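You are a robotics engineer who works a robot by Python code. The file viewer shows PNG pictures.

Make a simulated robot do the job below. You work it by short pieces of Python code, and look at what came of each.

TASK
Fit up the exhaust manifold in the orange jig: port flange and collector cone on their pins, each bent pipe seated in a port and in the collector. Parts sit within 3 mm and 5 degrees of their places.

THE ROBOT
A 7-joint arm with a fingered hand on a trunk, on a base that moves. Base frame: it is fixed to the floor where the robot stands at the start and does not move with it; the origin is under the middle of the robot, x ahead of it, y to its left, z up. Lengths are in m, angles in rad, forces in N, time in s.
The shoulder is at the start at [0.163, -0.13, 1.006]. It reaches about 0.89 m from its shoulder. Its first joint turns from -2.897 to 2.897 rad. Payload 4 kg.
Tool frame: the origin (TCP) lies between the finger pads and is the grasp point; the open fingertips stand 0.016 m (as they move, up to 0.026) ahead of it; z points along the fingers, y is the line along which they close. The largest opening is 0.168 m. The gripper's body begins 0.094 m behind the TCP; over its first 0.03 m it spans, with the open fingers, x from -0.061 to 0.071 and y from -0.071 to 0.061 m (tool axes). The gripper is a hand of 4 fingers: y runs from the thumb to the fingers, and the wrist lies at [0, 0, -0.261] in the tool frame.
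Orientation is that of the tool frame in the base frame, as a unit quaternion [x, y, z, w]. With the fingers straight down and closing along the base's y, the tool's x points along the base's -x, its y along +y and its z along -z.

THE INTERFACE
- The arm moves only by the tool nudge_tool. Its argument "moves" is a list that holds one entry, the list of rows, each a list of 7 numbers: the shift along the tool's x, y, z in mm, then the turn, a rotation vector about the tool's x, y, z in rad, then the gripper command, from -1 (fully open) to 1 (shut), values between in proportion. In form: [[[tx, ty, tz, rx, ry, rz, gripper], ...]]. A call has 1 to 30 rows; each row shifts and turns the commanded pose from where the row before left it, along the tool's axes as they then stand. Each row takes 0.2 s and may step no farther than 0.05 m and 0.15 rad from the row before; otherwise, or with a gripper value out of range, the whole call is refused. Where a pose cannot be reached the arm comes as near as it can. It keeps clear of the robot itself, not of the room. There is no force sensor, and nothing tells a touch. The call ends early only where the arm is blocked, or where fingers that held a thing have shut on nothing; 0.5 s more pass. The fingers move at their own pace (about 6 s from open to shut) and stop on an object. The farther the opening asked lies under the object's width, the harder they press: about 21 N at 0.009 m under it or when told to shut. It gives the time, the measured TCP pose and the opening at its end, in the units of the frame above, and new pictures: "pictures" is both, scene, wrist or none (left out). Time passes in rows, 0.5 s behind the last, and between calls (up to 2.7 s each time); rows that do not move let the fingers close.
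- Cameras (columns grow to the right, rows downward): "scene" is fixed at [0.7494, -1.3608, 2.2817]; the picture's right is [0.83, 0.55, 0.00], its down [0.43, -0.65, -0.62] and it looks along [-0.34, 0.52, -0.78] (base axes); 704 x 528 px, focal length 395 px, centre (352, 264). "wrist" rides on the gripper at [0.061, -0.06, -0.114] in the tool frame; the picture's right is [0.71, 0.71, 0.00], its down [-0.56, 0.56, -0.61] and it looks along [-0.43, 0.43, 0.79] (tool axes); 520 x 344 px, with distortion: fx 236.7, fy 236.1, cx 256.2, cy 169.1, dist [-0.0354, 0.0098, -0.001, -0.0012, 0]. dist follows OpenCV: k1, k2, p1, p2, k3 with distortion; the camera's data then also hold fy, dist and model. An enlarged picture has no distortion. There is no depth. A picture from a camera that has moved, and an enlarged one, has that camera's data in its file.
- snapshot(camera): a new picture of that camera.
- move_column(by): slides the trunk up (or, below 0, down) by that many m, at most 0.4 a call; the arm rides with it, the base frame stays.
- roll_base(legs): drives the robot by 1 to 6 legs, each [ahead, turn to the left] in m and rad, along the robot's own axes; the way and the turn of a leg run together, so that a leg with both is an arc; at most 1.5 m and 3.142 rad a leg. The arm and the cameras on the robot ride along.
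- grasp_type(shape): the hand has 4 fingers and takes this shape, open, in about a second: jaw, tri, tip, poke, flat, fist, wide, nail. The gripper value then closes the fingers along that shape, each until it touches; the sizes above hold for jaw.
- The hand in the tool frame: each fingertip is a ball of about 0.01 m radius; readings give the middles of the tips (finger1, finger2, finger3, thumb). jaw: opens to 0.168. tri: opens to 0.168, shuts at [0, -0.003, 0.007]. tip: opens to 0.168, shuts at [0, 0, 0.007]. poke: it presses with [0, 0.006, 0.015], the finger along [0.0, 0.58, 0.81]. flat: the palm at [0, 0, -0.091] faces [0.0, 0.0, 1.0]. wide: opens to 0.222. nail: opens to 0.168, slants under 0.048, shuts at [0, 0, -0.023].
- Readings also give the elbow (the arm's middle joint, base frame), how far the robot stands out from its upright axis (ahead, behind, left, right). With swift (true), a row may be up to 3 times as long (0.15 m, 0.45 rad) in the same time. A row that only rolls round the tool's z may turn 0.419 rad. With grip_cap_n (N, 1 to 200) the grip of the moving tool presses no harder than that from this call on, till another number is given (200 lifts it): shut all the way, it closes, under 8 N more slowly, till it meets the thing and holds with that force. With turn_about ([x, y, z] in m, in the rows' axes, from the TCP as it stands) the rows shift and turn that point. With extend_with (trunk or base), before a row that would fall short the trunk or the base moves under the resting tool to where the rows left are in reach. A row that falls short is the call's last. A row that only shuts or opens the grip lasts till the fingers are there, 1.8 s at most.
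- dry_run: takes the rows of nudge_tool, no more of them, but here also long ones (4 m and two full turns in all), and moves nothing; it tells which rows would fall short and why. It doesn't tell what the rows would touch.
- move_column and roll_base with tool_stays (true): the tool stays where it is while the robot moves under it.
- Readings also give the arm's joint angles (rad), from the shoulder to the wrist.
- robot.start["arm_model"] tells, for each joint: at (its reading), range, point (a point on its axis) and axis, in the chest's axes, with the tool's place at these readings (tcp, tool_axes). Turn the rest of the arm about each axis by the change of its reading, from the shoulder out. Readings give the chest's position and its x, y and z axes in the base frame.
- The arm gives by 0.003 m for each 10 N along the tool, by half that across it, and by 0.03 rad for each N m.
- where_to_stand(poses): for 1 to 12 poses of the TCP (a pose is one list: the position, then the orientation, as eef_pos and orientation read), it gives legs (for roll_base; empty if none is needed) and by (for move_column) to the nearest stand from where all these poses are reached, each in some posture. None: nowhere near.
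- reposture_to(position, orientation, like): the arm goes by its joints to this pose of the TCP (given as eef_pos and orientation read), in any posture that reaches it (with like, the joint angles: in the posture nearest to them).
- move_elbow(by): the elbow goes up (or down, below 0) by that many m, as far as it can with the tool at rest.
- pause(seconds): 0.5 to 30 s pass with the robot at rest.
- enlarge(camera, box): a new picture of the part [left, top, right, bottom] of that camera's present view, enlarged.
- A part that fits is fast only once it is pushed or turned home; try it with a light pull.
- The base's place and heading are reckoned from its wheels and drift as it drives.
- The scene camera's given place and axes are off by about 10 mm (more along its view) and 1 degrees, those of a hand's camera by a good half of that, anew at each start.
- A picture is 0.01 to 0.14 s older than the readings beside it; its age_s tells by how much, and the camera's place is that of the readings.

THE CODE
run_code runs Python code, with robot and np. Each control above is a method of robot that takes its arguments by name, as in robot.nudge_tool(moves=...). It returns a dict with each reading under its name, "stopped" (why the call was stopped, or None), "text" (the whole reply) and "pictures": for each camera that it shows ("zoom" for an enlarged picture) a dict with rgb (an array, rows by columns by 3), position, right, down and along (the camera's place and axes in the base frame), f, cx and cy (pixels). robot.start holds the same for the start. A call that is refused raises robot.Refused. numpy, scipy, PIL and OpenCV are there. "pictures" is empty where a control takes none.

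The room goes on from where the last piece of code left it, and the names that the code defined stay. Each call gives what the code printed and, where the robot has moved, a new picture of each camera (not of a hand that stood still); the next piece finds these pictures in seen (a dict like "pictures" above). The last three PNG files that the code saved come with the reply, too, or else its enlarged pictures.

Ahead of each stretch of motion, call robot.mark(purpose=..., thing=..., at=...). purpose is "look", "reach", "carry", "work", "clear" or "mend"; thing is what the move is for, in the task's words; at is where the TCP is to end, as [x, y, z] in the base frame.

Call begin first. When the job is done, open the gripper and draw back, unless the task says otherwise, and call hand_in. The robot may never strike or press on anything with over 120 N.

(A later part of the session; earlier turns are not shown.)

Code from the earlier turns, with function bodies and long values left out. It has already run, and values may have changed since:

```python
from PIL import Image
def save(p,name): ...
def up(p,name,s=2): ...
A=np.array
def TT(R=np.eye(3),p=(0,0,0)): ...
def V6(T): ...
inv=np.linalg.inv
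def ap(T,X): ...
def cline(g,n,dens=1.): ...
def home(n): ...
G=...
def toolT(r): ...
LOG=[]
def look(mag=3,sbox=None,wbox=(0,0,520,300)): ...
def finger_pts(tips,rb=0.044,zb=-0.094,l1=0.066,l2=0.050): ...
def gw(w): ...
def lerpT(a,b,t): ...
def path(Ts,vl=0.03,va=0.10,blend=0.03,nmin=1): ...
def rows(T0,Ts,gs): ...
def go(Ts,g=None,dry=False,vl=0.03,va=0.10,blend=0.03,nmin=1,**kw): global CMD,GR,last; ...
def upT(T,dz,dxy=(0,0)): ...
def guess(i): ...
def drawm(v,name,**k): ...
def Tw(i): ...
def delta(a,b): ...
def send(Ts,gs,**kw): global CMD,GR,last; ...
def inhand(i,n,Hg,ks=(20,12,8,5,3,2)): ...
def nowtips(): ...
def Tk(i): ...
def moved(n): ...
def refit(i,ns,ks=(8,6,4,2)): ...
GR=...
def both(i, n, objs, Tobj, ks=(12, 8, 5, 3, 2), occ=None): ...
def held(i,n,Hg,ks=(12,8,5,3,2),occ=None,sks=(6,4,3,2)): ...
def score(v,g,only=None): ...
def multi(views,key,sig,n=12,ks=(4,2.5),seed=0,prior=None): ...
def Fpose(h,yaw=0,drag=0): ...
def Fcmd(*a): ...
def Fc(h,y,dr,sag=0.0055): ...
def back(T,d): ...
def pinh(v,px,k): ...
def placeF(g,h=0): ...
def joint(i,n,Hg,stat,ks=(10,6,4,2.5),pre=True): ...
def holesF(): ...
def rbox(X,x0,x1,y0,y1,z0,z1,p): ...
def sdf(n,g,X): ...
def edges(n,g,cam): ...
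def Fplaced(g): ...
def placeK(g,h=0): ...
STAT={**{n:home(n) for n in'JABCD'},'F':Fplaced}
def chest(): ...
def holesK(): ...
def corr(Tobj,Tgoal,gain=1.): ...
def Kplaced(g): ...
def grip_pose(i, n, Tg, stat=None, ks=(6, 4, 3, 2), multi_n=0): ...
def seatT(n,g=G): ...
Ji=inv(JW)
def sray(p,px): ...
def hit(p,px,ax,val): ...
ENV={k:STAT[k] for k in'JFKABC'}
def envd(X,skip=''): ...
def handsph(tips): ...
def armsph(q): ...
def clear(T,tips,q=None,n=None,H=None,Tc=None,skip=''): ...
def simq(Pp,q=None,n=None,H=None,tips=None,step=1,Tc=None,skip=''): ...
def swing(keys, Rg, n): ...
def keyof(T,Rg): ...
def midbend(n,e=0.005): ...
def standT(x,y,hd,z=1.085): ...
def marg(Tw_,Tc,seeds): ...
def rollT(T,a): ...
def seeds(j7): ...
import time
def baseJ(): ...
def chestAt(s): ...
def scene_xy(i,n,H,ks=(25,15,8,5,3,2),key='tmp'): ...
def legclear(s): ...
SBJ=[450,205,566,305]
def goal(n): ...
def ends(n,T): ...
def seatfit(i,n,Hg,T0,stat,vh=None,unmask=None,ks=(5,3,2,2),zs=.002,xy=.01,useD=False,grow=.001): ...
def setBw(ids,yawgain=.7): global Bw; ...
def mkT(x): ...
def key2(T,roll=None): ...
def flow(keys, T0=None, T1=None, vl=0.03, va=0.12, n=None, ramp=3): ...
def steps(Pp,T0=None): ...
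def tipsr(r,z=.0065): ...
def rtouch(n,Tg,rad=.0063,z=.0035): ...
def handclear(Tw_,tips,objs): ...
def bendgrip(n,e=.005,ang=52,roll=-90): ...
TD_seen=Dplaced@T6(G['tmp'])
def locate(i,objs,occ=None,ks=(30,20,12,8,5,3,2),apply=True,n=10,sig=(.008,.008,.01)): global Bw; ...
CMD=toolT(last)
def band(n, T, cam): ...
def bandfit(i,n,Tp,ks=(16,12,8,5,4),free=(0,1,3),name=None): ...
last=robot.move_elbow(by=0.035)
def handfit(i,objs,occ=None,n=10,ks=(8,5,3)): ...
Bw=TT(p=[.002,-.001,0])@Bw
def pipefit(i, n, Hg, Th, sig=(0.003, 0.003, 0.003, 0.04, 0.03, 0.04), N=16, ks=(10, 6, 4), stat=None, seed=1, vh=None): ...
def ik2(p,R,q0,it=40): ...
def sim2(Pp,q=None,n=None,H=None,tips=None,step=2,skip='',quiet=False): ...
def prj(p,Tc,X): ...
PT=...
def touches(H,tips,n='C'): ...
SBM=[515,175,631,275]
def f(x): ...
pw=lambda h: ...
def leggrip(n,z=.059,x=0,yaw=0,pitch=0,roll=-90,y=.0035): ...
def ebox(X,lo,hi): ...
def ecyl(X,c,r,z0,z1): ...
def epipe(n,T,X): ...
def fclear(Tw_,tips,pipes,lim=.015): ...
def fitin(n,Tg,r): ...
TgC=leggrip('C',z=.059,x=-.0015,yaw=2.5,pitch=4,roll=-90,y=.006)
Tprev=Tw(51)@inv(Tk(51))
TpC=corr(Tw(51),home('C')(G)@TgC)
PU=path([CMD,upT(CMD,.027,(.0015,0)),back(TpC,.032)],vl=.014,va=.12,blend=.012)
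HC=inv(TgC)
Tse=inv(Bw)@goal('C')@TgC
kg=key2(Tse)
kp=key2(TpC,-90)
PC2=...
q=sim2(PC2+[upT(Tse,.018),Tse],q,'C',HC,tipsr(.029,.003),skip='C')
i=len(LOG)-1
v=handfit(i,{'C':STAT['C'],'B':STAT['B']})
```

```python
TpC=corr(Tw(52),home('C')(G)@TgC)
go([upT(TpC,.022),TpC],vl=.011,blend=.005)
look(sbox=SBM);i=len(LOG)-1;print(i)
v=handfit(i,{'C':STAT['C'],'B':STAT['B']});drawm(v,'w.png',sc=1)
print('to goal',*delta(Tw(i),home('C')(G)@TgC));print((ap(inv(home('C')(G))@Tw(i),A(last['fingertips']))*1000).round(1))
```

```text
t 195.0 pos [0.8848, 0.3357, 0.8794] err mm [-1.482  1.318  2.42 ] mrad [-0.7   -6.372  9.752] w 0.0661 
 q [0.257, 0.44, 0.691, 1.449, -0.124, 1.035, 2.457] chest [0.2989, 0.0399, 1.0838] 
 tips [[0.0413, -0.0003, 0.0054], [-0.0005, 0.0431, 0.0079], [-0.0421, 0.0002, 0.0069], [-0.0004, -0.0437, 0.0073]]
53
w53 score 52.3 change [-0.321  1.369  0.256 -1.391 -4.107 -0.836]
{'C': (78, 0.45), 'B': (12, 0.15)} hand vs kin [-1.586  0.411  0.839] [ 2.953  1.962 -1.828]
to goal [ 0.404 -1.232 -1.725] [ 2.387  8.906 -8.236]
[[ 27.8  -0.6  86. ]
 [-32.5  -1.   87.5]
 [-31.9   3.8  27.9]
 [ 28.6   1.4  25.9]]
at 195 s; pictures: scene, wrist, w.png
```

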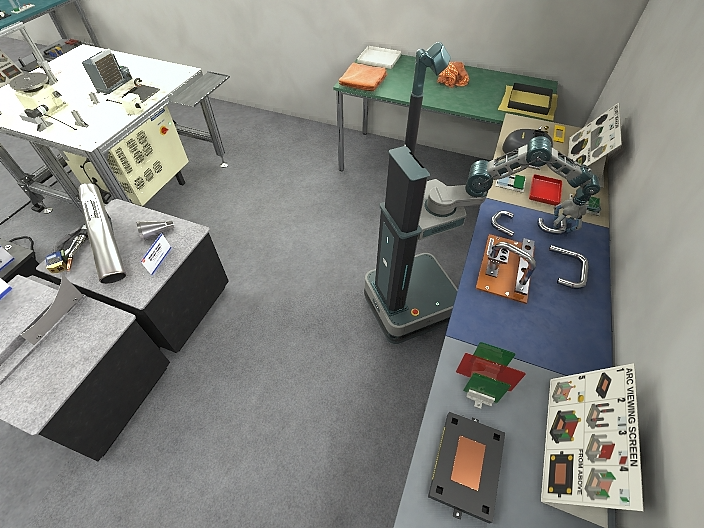

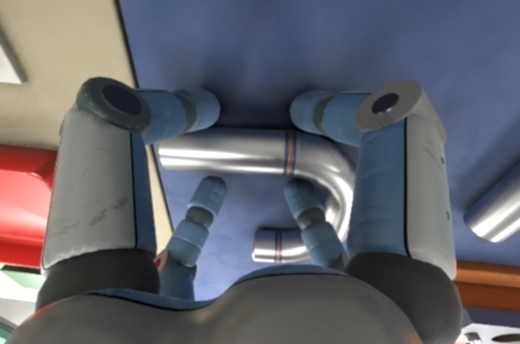

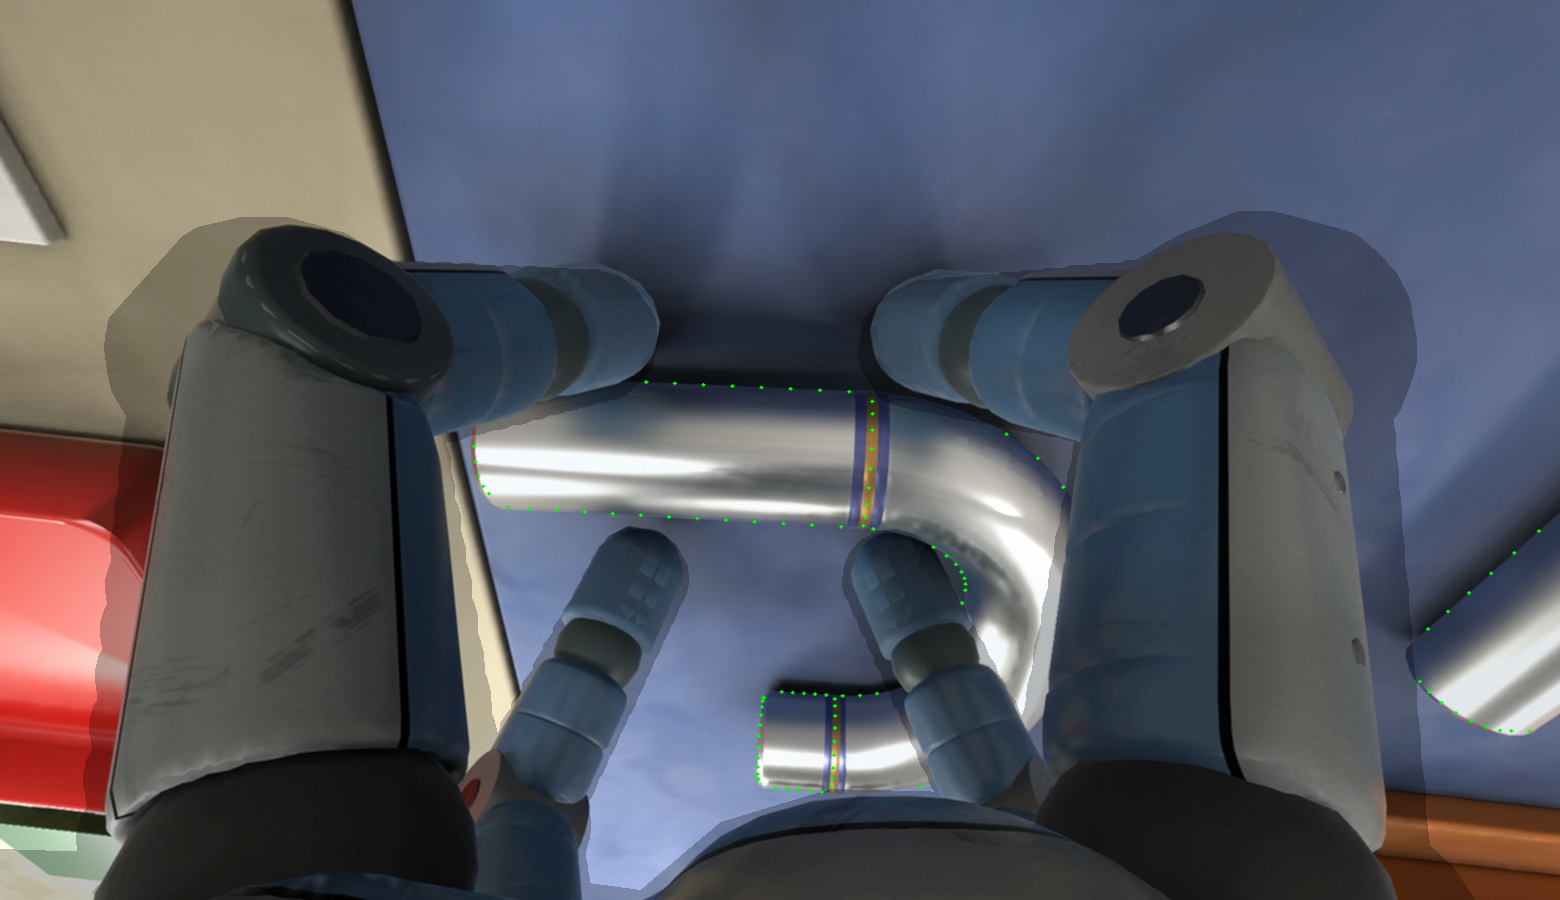

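```python
Tprev=Tw(53)@inv(Tk(53))
T1_=upT(CMD,.0008)
send([T1_,T1_],[gw(.06),1.])
look(sbox=SBM);i=len(LOG)-1;print(i)
HC0=inv(TgC)
HC,TC,v,s=pipefit(i,'C',TT(p=[0,0,-.002])@HC0,Tprev@Tk(i),sig=(.002,.002,.002,.02,.02,.02),N=12);HC54=HC.copy()
print(V6(HC@inv(HC0))*1000,(ap(Ji@TC,PT)*1000).round(1),(ap(inv(HC),A(last['fingertips']))*1000).round(1),sep='\n')
rr=np.linalg.norm(A(last['fingertips'])[:,:2],axis=1)
if (rr>.024).all() and (rr<.036).all():
    go([upT(CMD,.022)],vl=.008)
    look(sbox=SBM);i=len(LOG)-1;print(i)
    HC,TC,v,s=pipefit(i,'C',HC54,Tprev@Tk(i),sig=(.001,.001,.002,.03,.03,.01),N=12)
    print(V6(HC@inv(HC0))*1000,(ap(Ji@TC,PT)*1000).round(1),(ap(inv(HC),A(last['fingertips']))*1000).round(1),sep='\n')
drawm(v,'w.png',sc=1);drawm(s,'s.png',sc=2)
```

```text
t 196.4 pos [0.8829, 0.3352, 0.8789] err mm [-3.382  0.818  1.12 ] mrad [ 2.836 -1.042  9.272] w 0.0511 
 q [0.257, 0.442, 0.695, 1.449, -0.133, 1.037, 2.463] chest [0.2991, 0.04, 1.0837] 
 tips [[0.0309, -0.0001, 0.0051], [0.0007, 0.0272, 0.0039], [-0.0274, 0.0009, 0.0044], [0.0001, -0.0291, 0.0037]]
54
74.6 [ -1.846  -0.842   1.831   2.2    -7.822 -34.216] [ 1.39  -0.678 -0.415]
74.5 [ -1.795  -0.902   1.714   1.909  -7.447 -34.118] [ 1.298 -0.74  -0.524]
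74.2 [ -1.797  -0.887   1.747   2.105  -8.208 -34.047] [ 1.294 -0.644 -0.577]
68.5 [ -1.73   -1.008   1.903   3.238 -13.011 -35.233] [ 1.146 -0.616 -0.519]
{'C': (52, 0.3)} {'C': (70, 0.25)} [ -1.761  -0.966   1.552   2.167  -5.841 -33.641] [0.102 0.143 0.229 1.157 1.79  0.749] [ 1.241 -0.78  -0.709]
[ -1.749  -0.962  -0.448   2.167  -5.841 -33.641]
[[146.4 423.6  15.1]
 [146.3 314.9  14.1]
 [ 64.8 305.9  13.9]
 [ 47.2 356.3  14.4]]
[[ 19.9  -2.   83. ]
 [-20.6   1.1  79.7]
 [-20.5   3.1  41.3]
 [ 20.2   2.1  40.9]]
t 197.9 pos [0.8829, 0.3346, 0.9006] err mm [-3.382  0.218  0.82 ] mrad [ 2.972  1.17  -2.793] w 0.0502 
 q [0.26, 0.442, 0.658, 1.426, -0.15, 1.096, 2.487] chest [0.2992, 0.0401, 1.0838] 
 tips [[0.0309, -0.0001, 0.0051], [0.0007, 0.0272, 0.0039], [-0.0274, 0.0009, 0.0044], [0.0001, -0.0291, 0.0037]]
55
78.5 [-0.084  0.174  0.378 12.041  4.215 -2.54 ] [ 0.989 -0.321 -0.874]
78.0 [-0.095  0.182  0.464 12.14   2.95  -2.549] [ 1.007 -0.203 -0.916]
77.9 [-0.099  0.191  0.479 12.026  2.972 -2.592] [ 1.012 -0.2   -0.906]
77.2 [-0.015  0.08   0.361 12.627  2.556 -2.824] [ 0.875 -0.236 -0.98 ]
{'C': (55, 0.31)} {'C': (72, 0.24)} [-0.137  0.264  0.387 11.689  5.861 -1.047] [0.121 0.167 0.259 1.192 1.798 0.791] [ 1.242 -0.529 -0.729]
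[ -1.889  -0.691  -0.062  13.753   0.215 -34.728]
[[146.7 424.   37.4]
 [145.9 315.4  36. ]
 [ 64.3 307.   34.9]
 [ 47.  357.5  35.4]]
[[ 20.1  -1.8  83. ]
 [-20.4   1.8  79.7]
 [-20.2   3.6  41.2]
 [ 20.4   2.1  40.9]]
at 198 s; pictures: scene, wrist, w.png, s.png
```

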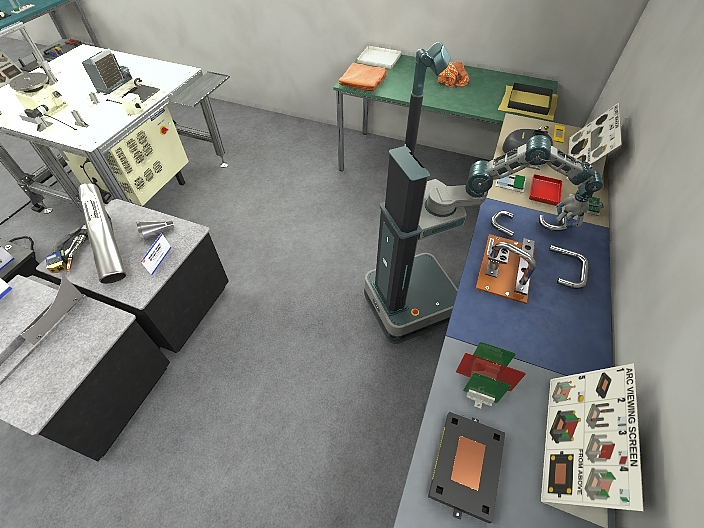

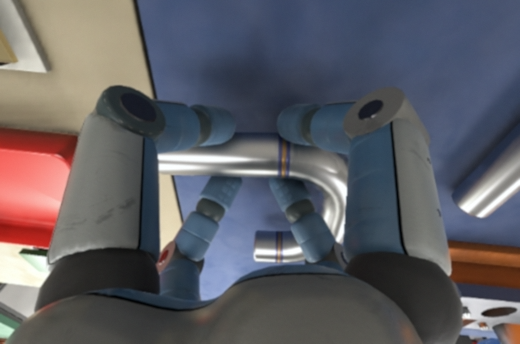

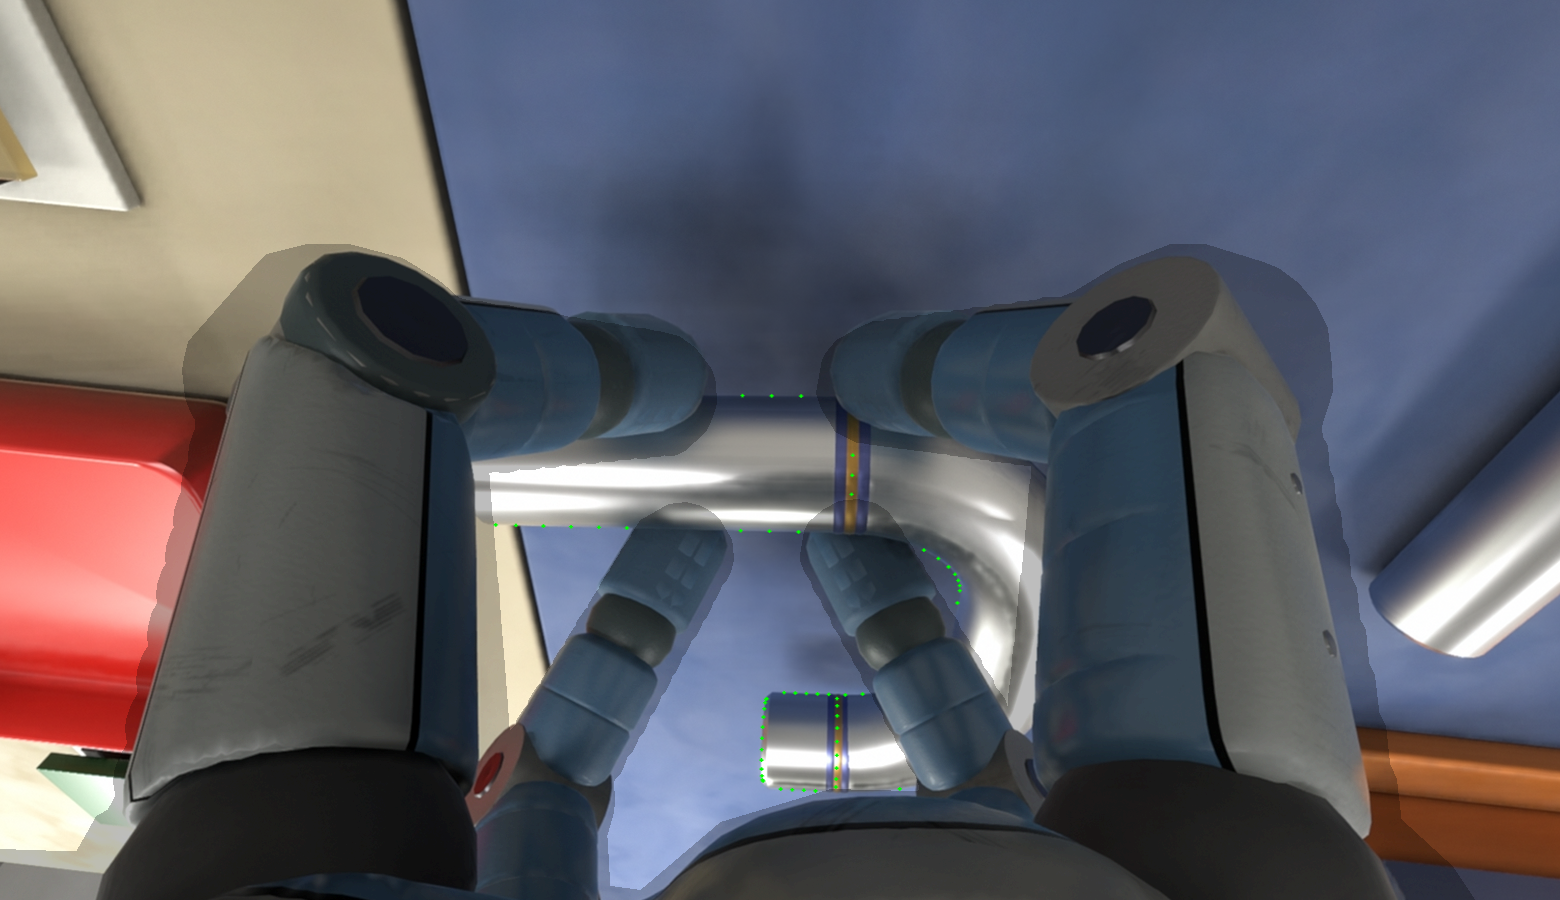

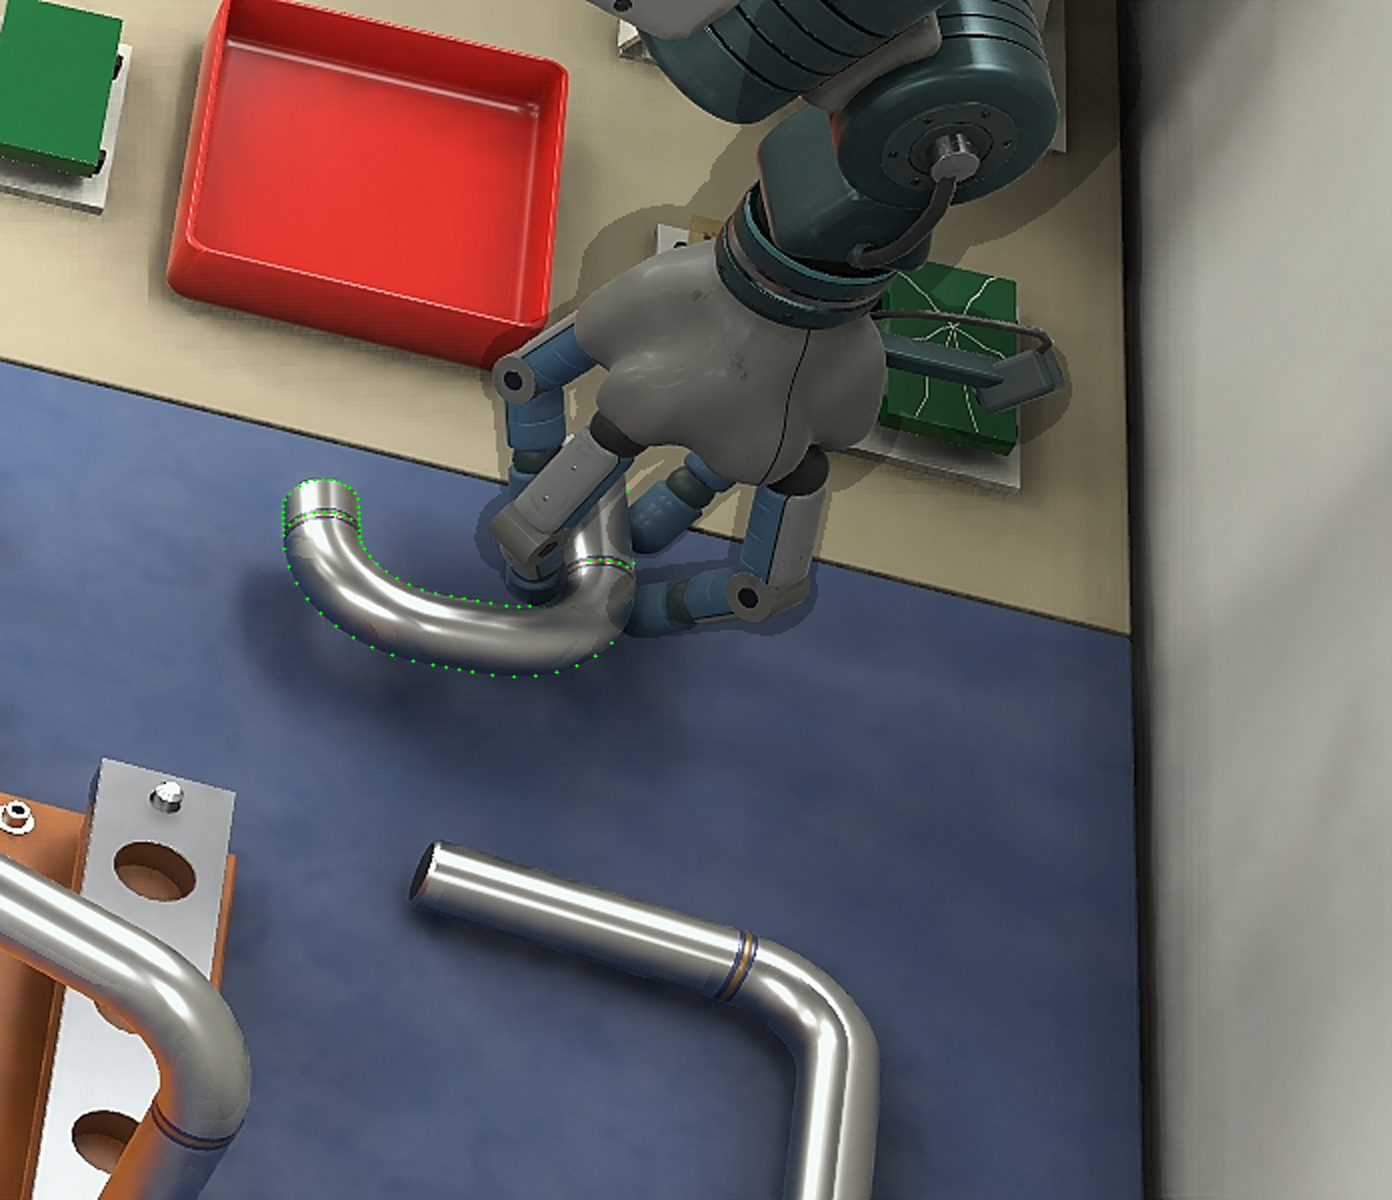

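```python
HC55=HC.copy();HC=lerpT(HC54,HC55,.3)
Tse=inv(Bw)@goal('C')@inv(HC);kg=key2(Tse);kc=key2(CMD,-90);print(kc,kg)
pp={'D':TD_seen,'A':home('A')(G),'B':home('B')(G)}
print([fclear(upT(Bw@Tse,dz),tp,pp) for dz in(0,.005,.02) for tp in(last['fingertips'],tipsr(.04))])
cands={'a':[kc,[.145,.335,.09,-86,10,-90],[.095,.25,.155,-86,52,-90],[.035,.12,.16,-85,80,-90],kg+[.004,.045,.036,0,-1,0],kg+[-.001,.008,.024,0,0,0]],
'b':[kc,[.145,.335,.09,-88,10,-92],[.10,.25,.155,-93,50,-93],[.04,.12,.16,-91,80,-90],kg+[.004,.045,.036,-3,-1,0],kg+[-.001,.008,.024,0,0,0]],
'c':[kc,[.14,.34,.09,-88,10,-92],[.08,.27,.15,-92,52,-93],[.025,.14,.16,-90,82,-90],kg+[.002,.045,.036,-2,-1,0],kg+[-.001,.008,.024,0,0,0]]}
for k,ks_ in cands.items():
    P_=flow(ks_,CMD,vl=.022,va=.09);print(k);steps(P_);sim2(P_+[upT(Tse,.018),Tse],None,'C',HC,skip='C',step=3)
```

```text
[  0.157   0.361   0.043 -85.963  -3.762 -90.   ] [ -0.002  -0.029   0.101 -83.81   86.39  -88.059]
[{'F': (4.0, '3.10'), 'pin': (11.9, '4.2')}, {'F': (3.8, '3.9'), 'pin': (11.9, '4.2')}, {'F': (7.1, '3.30')}, {'F': (7.6, '3.11')}, {}, {}]
a
27 rows; max 21.5 0.088
0 [0.155 0.358 0.049] [ 0.26  0.43  0.65  1.41 -0.09  1.12  2.45] 0.0 hand:table 32 arm:table 79 pipe:table 28 self 224
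3 [0.144 0.333 0.093] [ 0.45 -0.02  0.56  1.44  0.5   1.19  2.17] 0.0 hand:left 56 arm:table 79 pipe:table 60 self 222
6 [0.128 0.306 0.124] [0.21 0.13 0.69 1.23 1.24 1.13 1.55] 0.0 hand:left 77 arm:table 79 pipe:F 78 self 225
9 [0.11  0.277 0.147] [0.16 0.12 0.64 1.43 1.37 0.91 1.58] 0.0121 hand:F 94 arm:table 79 pipe:F 83 self 226
12 [0.087 0.236 0.156] [-0.15  0.52  0.67  1.56  1.37  0.64  1.63] 0.0222 hand:F 75 arm:left 53 pipe:F 70 self 240
15 [0.06  0.179 0.159] [-0.43  0.94  0.76  1.63  1.37  0.36  1.68] 0.0294 hand:F 62 arm:table 79 pipe:F 39 self 245
18 [0.035 0.12  0.16 ] [-0.44  1.07  0.76  1.81  1.37  0.13  1.81] 0.0314 hand:J 48 arm:table 79 pipe:J 32 self 245
21 [0.013 0.06  0.15 ] [-0.77  1.56  0.98  1.48  1.37 -0.02  1.69] 0.0175 hand:J 36 arm:left 74 pipe:K 28 self 252
24 [-0.001 -0.     0.132] [-1.02  1.91  1.24  1.07  1.36 -0.1   1.54] 0.0 hand:F 21 arm:left 63 pipe:K 9 self 261
27 [-0.002 -0.029  0.119] [-0.98  1.94  1.28  1.06  1.31 -0.16  1.55] 0.0 hand:F 9 arm:A 56 pipe:K -4 self 260
28 [-0.002 -0.029  0.101] [-0.97  1.92  1.32  1.04  1.31 -0.16  1.58] 0.0 hand:F -1 arm:A 38 pipe:F -20 self 260
max joint step [0.32 0.4  0.2  0.4  0.27 0.12 0.24] end [-0.97  1.92  1.32  1.04  1.31 -0.16  1.58] 0.0
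b
27 rows; max 21.4 0.088
0 [0.155 0.358 0.049] [ 0.26  0.43  0.65  1.41 -0.09  1.12  2.45] 0.0 hand:table 32 arm:table 79 pipe:table 28 self 224
3 [0.144 0.333 0.093] [ 0.46 -0.02  0.57  1.42  0.51  1.2   2.16] 0.0 hand:left 56 arm:table 79 pipe:table 60 self 222
6 [0.129 0.305 0.125] [ 0.36 -0.06  0.73  1.18  1.37  1.18  1.5 ] 0.0044 hand:left 80 arm:table 79 pipe:table 80 self 215
9 [0.112 0.273 0.149] [0.22 0.07 0.64 1.44 1.37 0.95 1.61] 0.0273 hand:F 96 arm:table 79 pipe:F 88 self 214
12 [0.091 0.231 0.157] [-0.08  0.47  0.68  1.56  1.37  0.7   1.64] 0.0415 hand:F 75 arm:left 56 pipe:F 66 self 226
15 [0.065 0.176 0.159] [-0.34  0.87  0.76  1.62  1.37  0.42  1.69] 0.0504 hand:J 63 arm:table 79 pipe:F 39 self 232
18 [0.039 0.117 0.16 ] [-0.35  0.99  0.75  1.8   1.37  0.19  1.82] 0.0509 hand:J 48 arm:table 79 pipe:J 32 self 234
21 [0.015 0.059 0.149] [-0.7   1.5   0.96  1.48  1.37  0.05  1.68] 0.0326 hand:J 34 arm:left 84 pipe:K 27 self 247
24 [-0.001 -0.001  0.132] [-0.98  1.88  1.24  1.08  1.37 -0.08  1.54] 0.0041 hand:F 20 arm:left 64 pipe:K 9 self 259
27 [-0.002 -0.029  0.119] [-0.97  1.92  1.27  1.08  1.31 -0.16  1.57] 0.0 hand:F 9 arm:A 56 pipe:K -4 self 260
28 [-0.002 -0.029  0.101] [-0.95  1.91  1.31  1.06  1.32 -0.17  1.59] 0.0 hand:F -1 arm:A 38 pipe:F -20 self 260
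max joint step [0.31 0.4  0.2  0.4  0.32 0.12 0.3 ] end [-0.95  1.91  1.31  1.06  1.32 -0.17  1.59] 0.0
c
28 rows; max 21.6 0.088
0 [0.155 0.358 0.049] [ 0.25  0.43  0.65  1.42 -0.09  1.12  2.45] 0.0 hand:table 32 arm:table 79 pipe:table 28 self 224
3 [0.138 0.338 0.093] [ 0.44 -0.02  0.55  1.45  0.5   1.2   2.18] 0.0 hand:left 51 arm:table 79 pipe:left 58 self 222
6 [0.118 0.316 0.121] [0.22 0.09 0.73 1.18 1.34 1.16 1.5 ] 0.0 hand:left 68 arm:table 79 pipe:table 76 self 218
9 [0.096 0.292 0.142] [0.16 0.09 0.64 1.47 1.37 0.96 1.65] 0.0229 hand:left 86 arm:table 79 pipe:table 86 self 210
12 [0.073 0.257 0.152] [-0.16  0.49  0.67  1.6   1.37  0.71  1.69] 0.0413 hand:F 95 arm:left 54 pipe:F 82 self 224
15 [0.048 0.205 0.157] [-0.13  0.49  0.64  1.91  1.37  0.49  1.9 ] 0.0563 hand:J 66 arm:left 51 pipe:F 41 self 224
18 [0.026 0.144 0.16 ] [-0.34  0.9   0.7   1.93  1.37  0.22  1.91] 0.0619 hand:J 47 arm:table 79 pipe:J 32 self 228
21 [0.011 0.082 0.153] [-0.63  1.39  0.88  1.64  1.37  0.04  1.76] 0.0404 hand:J 37 arm:left 89 pipe:F 32 self 240
24 [0.    0.02  0.138] [-0.9   1.77  1.12  1.26  1.37 -0.06  1.62] 0.0125 hand:F 27 arm:left 53 pipe:K 15 self 255
27 [-0.003 -0.021  0.125] [-0.93  1.88  1.22  1.17  1.33 -0.16  1.61] 0.0 hand:F 13 arm:A 61 pipe:K 2 self 260
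29 [-0.002 -0.029  0.101] [-0.9   1.86  1.28  1.14  1.32 -0.18  1.64] 0.0 hand:F -1 arm:A 38 pipe:F -20 self 260
max joint step [0.31 0.4  0.19 0.4  0.29 0.13 0.27] end [-0.9   1.86  1.28  1.14  1.32 -0.18  1.64] 0.0
at 198 s; pictures: none, as the robot has not moved
```

```python
def simcost(Pp,q=None):
    q=A(last['joint angles']) if q is None else q;Tc=chest();Q=[q];E=0
    for T in Pp:
        X=inv(Tc)@T;q,e=ik2(X[:3,3],X[:3,:3],q,12);Q.append(q);E=max(E,e)
    return np.abs(np.diff(Q,axis=0)).max(),E,A(Q)
def mkC(a1,p1,a2,p2,a3):
    return flow([kc,[.145,.335,.09,(a1-86)/2,8,-90+(a1+86)/2],[.095,.245,.15,a1,p1,-90+(a1+86)*.6],[.035,.12,.16,a2,p2,-88+(a2+85)*.2],kg+[.004,.045,.036,a3,-2,0],kg+[-.001,.008,.024,0,0,0]],CMD,vl=.021,va=.09)
t0=time.time();res=[]
for a1 in(-62,-70,-76):
    for p1 in(40,55):
        for a2 in(-70,-74):
            for p2 in(72,80):
                P_=mkC(a1,p1,a2,p2,4);c_,E,Q=simcost(P_);res.append((round(c_,2),round(E,4),a1,p1,a2,p2,len(P_),Q[:,3].max().round(2)))
for r_ in sorted(res,key=lambda r:r[0]+r[1]*100)[:6]: print(r_)
b_=sorted(res,key=lambda r:r[0]+r[1]*100)[0];PC2=mkC(*b_[2:6],4);steps(PC2);sim2(PC2+[upT(Tse,.018),Tse],None,'C',HC,skip='C',step=2);print(time.time()-t0)
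```

```text
(np.float64(0.27), np.float64(0.0), -76, 55, -70, 80, 28, np.float64(2.19))
(np.float64(0.31), np.float64(0.0), -76, 55, -74, 80, 28, np.float64(1.99))
(np.float64(0.35), np.float64(0.0), -62, 40, -74, 72, 26, np.float64(2.34))
(np.float64(0.38), np.float64(0.0), -62, 40, -70, 80, 27, np.float64(2.33))
(np.float64(0.39), np.float64(0.0), -70, 55, -70, 80, 28, np.float64(2.25))
(np.float64(0.42), np.float64(0.0), -62, 55, -74, 80, 29, np.float64(2.24))
28 rows; max 20.8 0.089
0 [0.155 0.358 0.049] [ 0.26  0.43  0.65  1.41 -0.1   1.12  2.46] 0.0 hand:table 31 arm:table 79 pipe:table 28 self 224
2 [0.149 0.343 0.079] [0.24 0.37 0.58 1.42 0.19 1.17 2.28] 0.0 hand:left 51 arm:table 79 pipe:left 51 self 223
4 [0.139 0.323 0.103] [ 0.44 -0.04  0.52  1.48  0.62  1.16  2.08] 0.0 hand:left 64 arm:table 79 pipe:table 67 self 226
6 [0.129 0.306 0.12 ] [ 0.35 -0.03  0.55  1.47  0.98  1.08  1.83] 0.0 hand:left 76 arm:table 79 pipe:F 71 self 230
8 [0.12  0.289 0.133] [ 0.31 -0.07  0.57  1.5   1.2   0.96  1.73] 0.0 hand:left 87 arm:table 79 pipe:F 75 self 229
10 [0.109 0.27  0.143] [ 0.28 -0.09  0.57  1.59  1.31  0.83  1.74] 0.0 hand:F 89 arm:table 79 pipe:F 71 self 222
12 [0.095 0.245 0.15 ] [ 0.25 -0.1   0.56  1.76  1.36  0.69  1.83] 0.0 hand:F 79 arm:table 79 pipe:J 67 self 217
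14 [0.077 0.21  0.155] [ 0.19 -0.03  0.54  2.    1.37  0.52  1.98] 0.0 hand:F 67 arm:table 79 pipe:F 47 self 224
16 [0.058 0.172 0.158] [0.05 0.21 0.56 2.18 1.37 0.3  2.11] 0.0 hand:J 49 arm:left 71 pipe:F 38 self 252
18 [0.041 0.135 0.16 ] [-0.27  0.75  0.65  2.16  1.37  0.02  2.11] 0.0 hand:J 46 arm:left 69 pipe:J 32 self 262
20 [0.026 0.096 0.158] [-0.39  1.02  0.71  2.12  1.37 -0.13  2.09] 0.0 hand:J 42 arm:table 79 pipe:K 30 self 261
22 [0.012 0.057 0.149] [-0.46  1.22  0.8   2.    1.37 -0.19  2.03] 0.0 hand:J 36 arm:left 71 pipe:K 24 self 260
24 [0.002 0.019 0.137] [-0.53  1.39  0.92  1.82  1.37 -0.21  1.95] 0.0 hand:F 27 arm:left 52 pipe:K 14 self 260
26 [-0.002 -0.014  0.127] [-0.58  1.53  1.04  1.62  1.37 -0.23  1.87] 0.0 hand:F 16 arm:A 66 pipe:K 4 self 259
28 [-0.002 -0.029  0.119] [-0.57  1.55  1.08  1.56  1.36 -0.25  1.86] 0.0 hand:F 9 arm:A 56 pipe:K -4 self 259
29 [-0.002 -0.029  0.101] [-0.56  1.55  1.14  1.54  1.37 -0.26  1.89] 0.0 hand:F -1 arm:A 40 pipe:F -20 self 259
max joint step [0.16 0.27 0.07 0.12 0.22 0.15 0.15] end [-0.56  1.55  1.14  1.54  1.37 -0.26  1.89] 0.0
0.921973705291748
at 198 s; pictures: none, as the robot has not moved
```

```python
def pclear(n,Tw_,pipes): X=ap(Tw_,cline(G,n,4)[0]);return {k:round(float((epipe(k,T,X).min()-.014)*1000),1) for k,T in pipes.items()}
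print([pclear('C',Bw@T@HC,{'D':TD_seen}) for T in PC2[-4:]+[upT(Tse,.018),upT(Tse,.014),Tse]])
x=robot.dry_run(moves=[rows(CMD,PC2+[upT(Tse,.018),Tse],1.)]);print(x['text'])
if 'every row' in x['text']:
    robot.mark(purpose='carry',thing='bent pipe (inner right)',at=[float(a_) for a_ in Tse[:3,3]])
    send(PC2,1.)
    look(sbox=SBJ,wbox=(0,0,520,344));i=len(LOG)-1;print(i)
    up(LOG[i]['s'],'s.png',2);save(LOG[i]['w'],'w.png')
```

```text
[{'D': 30.8}, {'D': 18.1}, {'D': 10.9}, {'D': 7.8}, {'D': 6.1}, {'D': 8.9}, {'D': 11.7}]
every row is in reach
fingertips at the last pose, as now bent (base frame): [[0.823, -0.078, 0.98], [0.784, -0.088, 0.976], [0.784, -0.085, 0.938], [0.823, -0.074, 0.937]]
t 204.1 pos [0.7985, -0.0708, 0.9813] err mm [-1.728 -0.7   -0.535] mrad [0.971 2.41  4.383] w 0.0502 
 q [0.71, -0.288, 0.897, 2.44, 1.461, 0.216, 2.601] chest [0.2988, 0.0389, 1.0853] 
 tips [[0.0309, -0.0001, 0.0051], [0.0007, 0.0272, 0.0039], [-0.0274, 0.0009, 0.0044], [0.0001, -0.0291, 0.0037]]
56
at 204 s; pictures: scene, wrist, s.png, w.png
```

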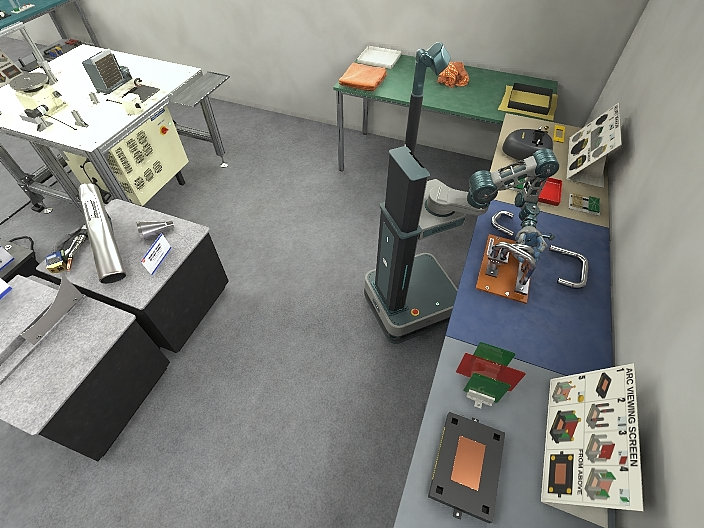

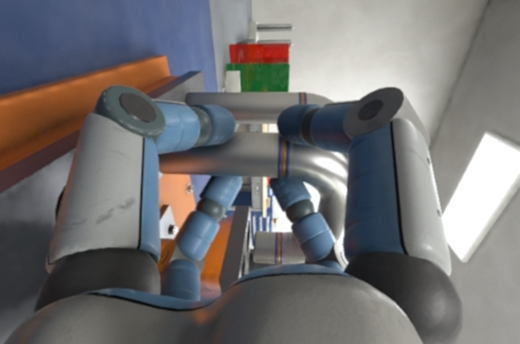

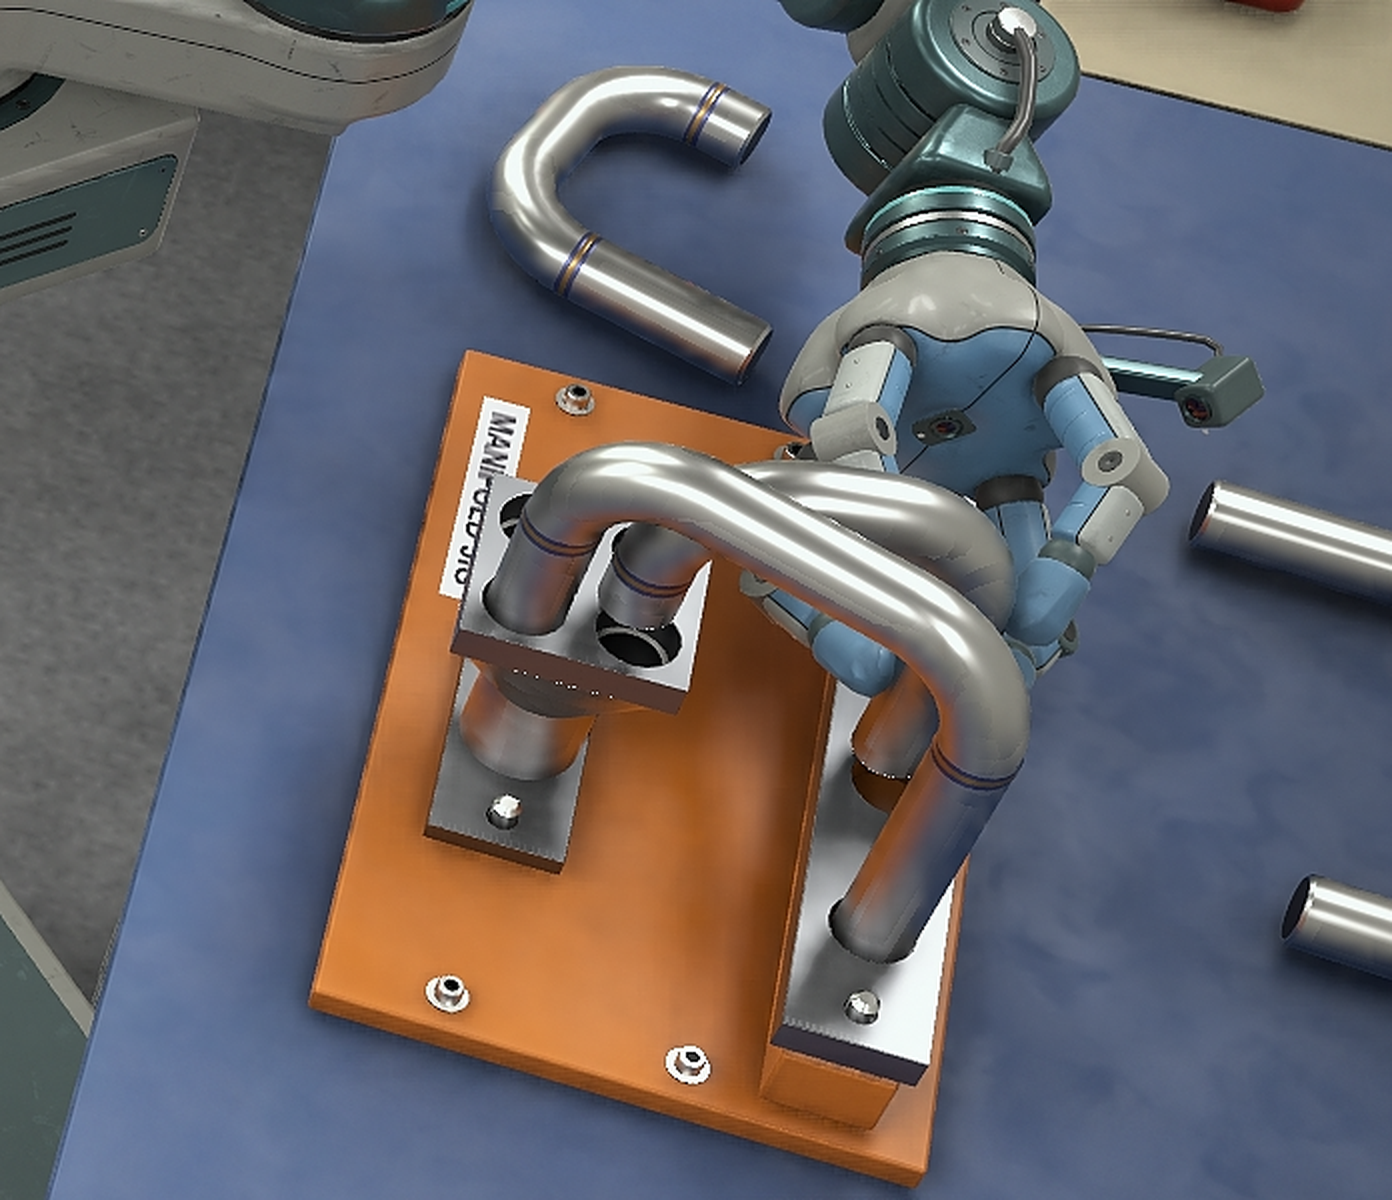

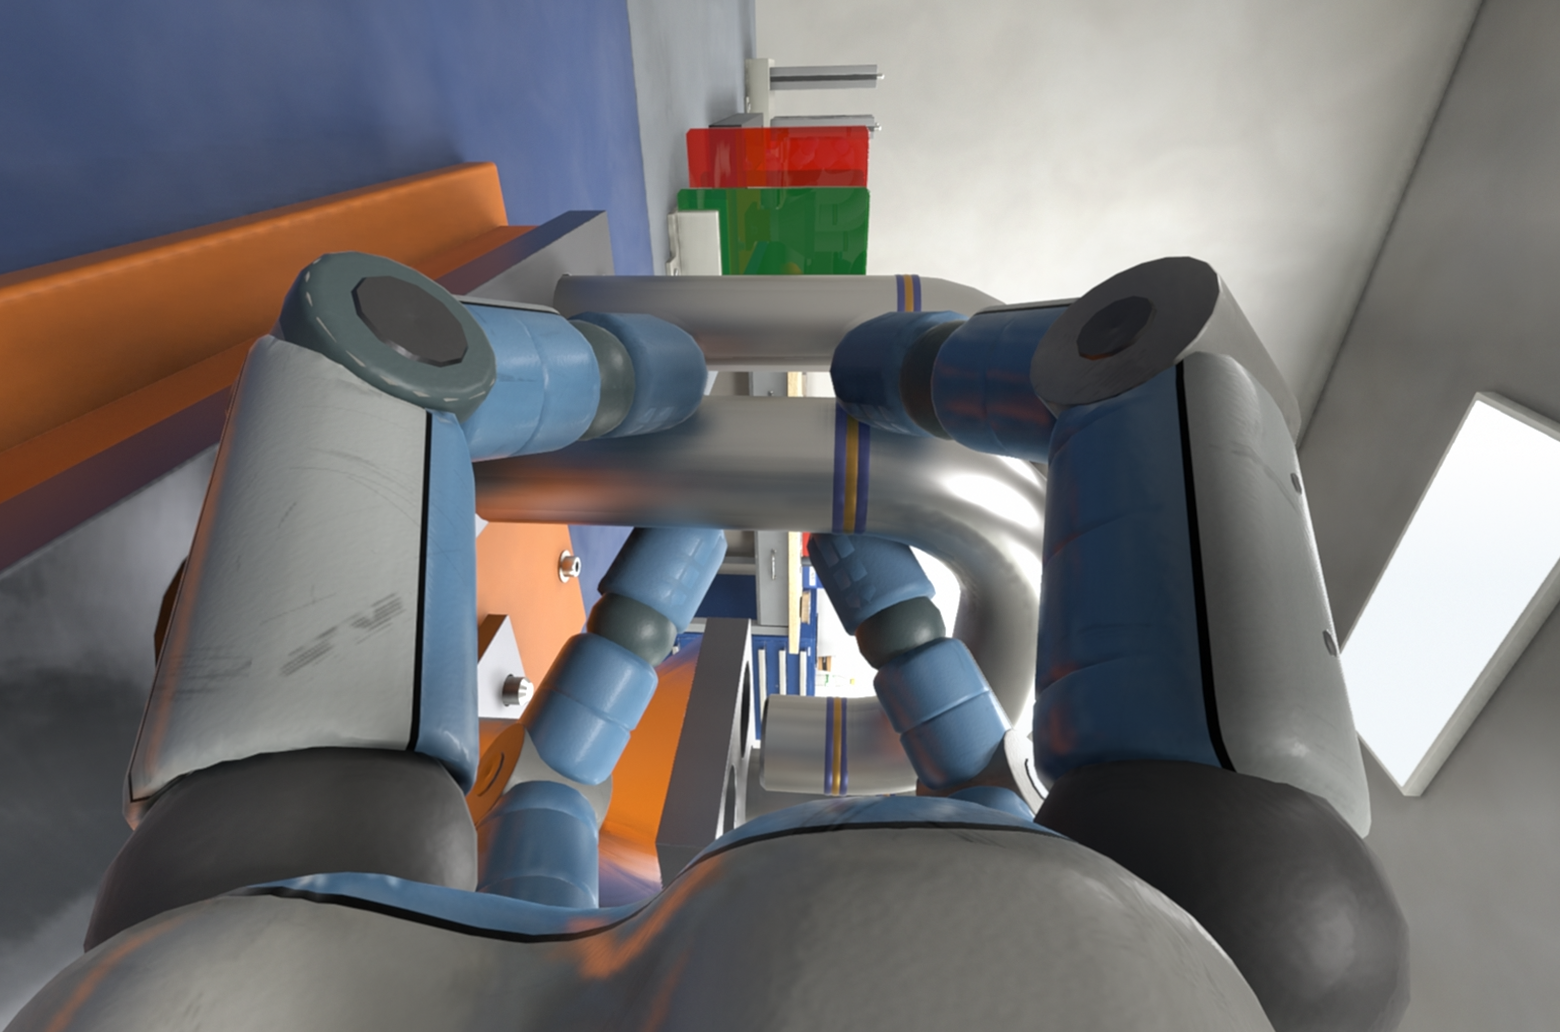

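```python
STAT['D']=lambda g:TD_seen;ENV['D']=STAT['D']
st4={k:STAT[k] for k in 'JFKD'}
Hi,v=inhand(56,'C',HC,ks=(5,3,2))
v=handfit(56,st4,occ={'C':lambda g:Tk(56)@Hi},n=5)
H,TC,v,s=seatfit(56,'C',Hi,Tw(56),st4,useD=True,xy=.003);ends('C',TC);print(clear(toolT(last),last['fingertips'],last['joint angles'],skip='C'))
drawm(v,'w.png',sc=1);drawm(s,'s.png',sc=3);Image.open('s.png').crop((550,550,1700,1650)).save('s.png')
```

```text
in hand change [-0.064 -0.934  0.175 -7.878 -2.994 -0.066] sd [0.236 0.26  0.057 1.721 0.864 1.601] {'C': (54, 0.36)}
w56 score 107.2 change [-1.256  1.349 -2.251  1.345 -0.927  2.452]
{'J': (49, 0.33), 'F': (24, 0.27), 'K': (79, 0.72), 'D': (27, 0.52)} hand vs kin [-0.357  2.697 -1.207] [-0.406 -2.76   1.431]
[{'J': (49, 0.39), 'F': (25, 0.29), 'K': (78, 0.72), 'D': (27, 0.53), 'C': (52, 0.32)}, {'C': (48, 0.25)}] 
 hand vs kin [-0.275  2.427 -1.256] [-0.142 -2.161  0.972] in hand [-1.061 -1.2   -0.204 -5.866  6.87  -3.734]
C long end [-3.57  8.44 20.08] short end [-3.22  9.03 20.74] tilt [-14.4   6.3   2.2]
hand:F 14 arm:A 57
at 204 s; pictures: w.png, s.png
```

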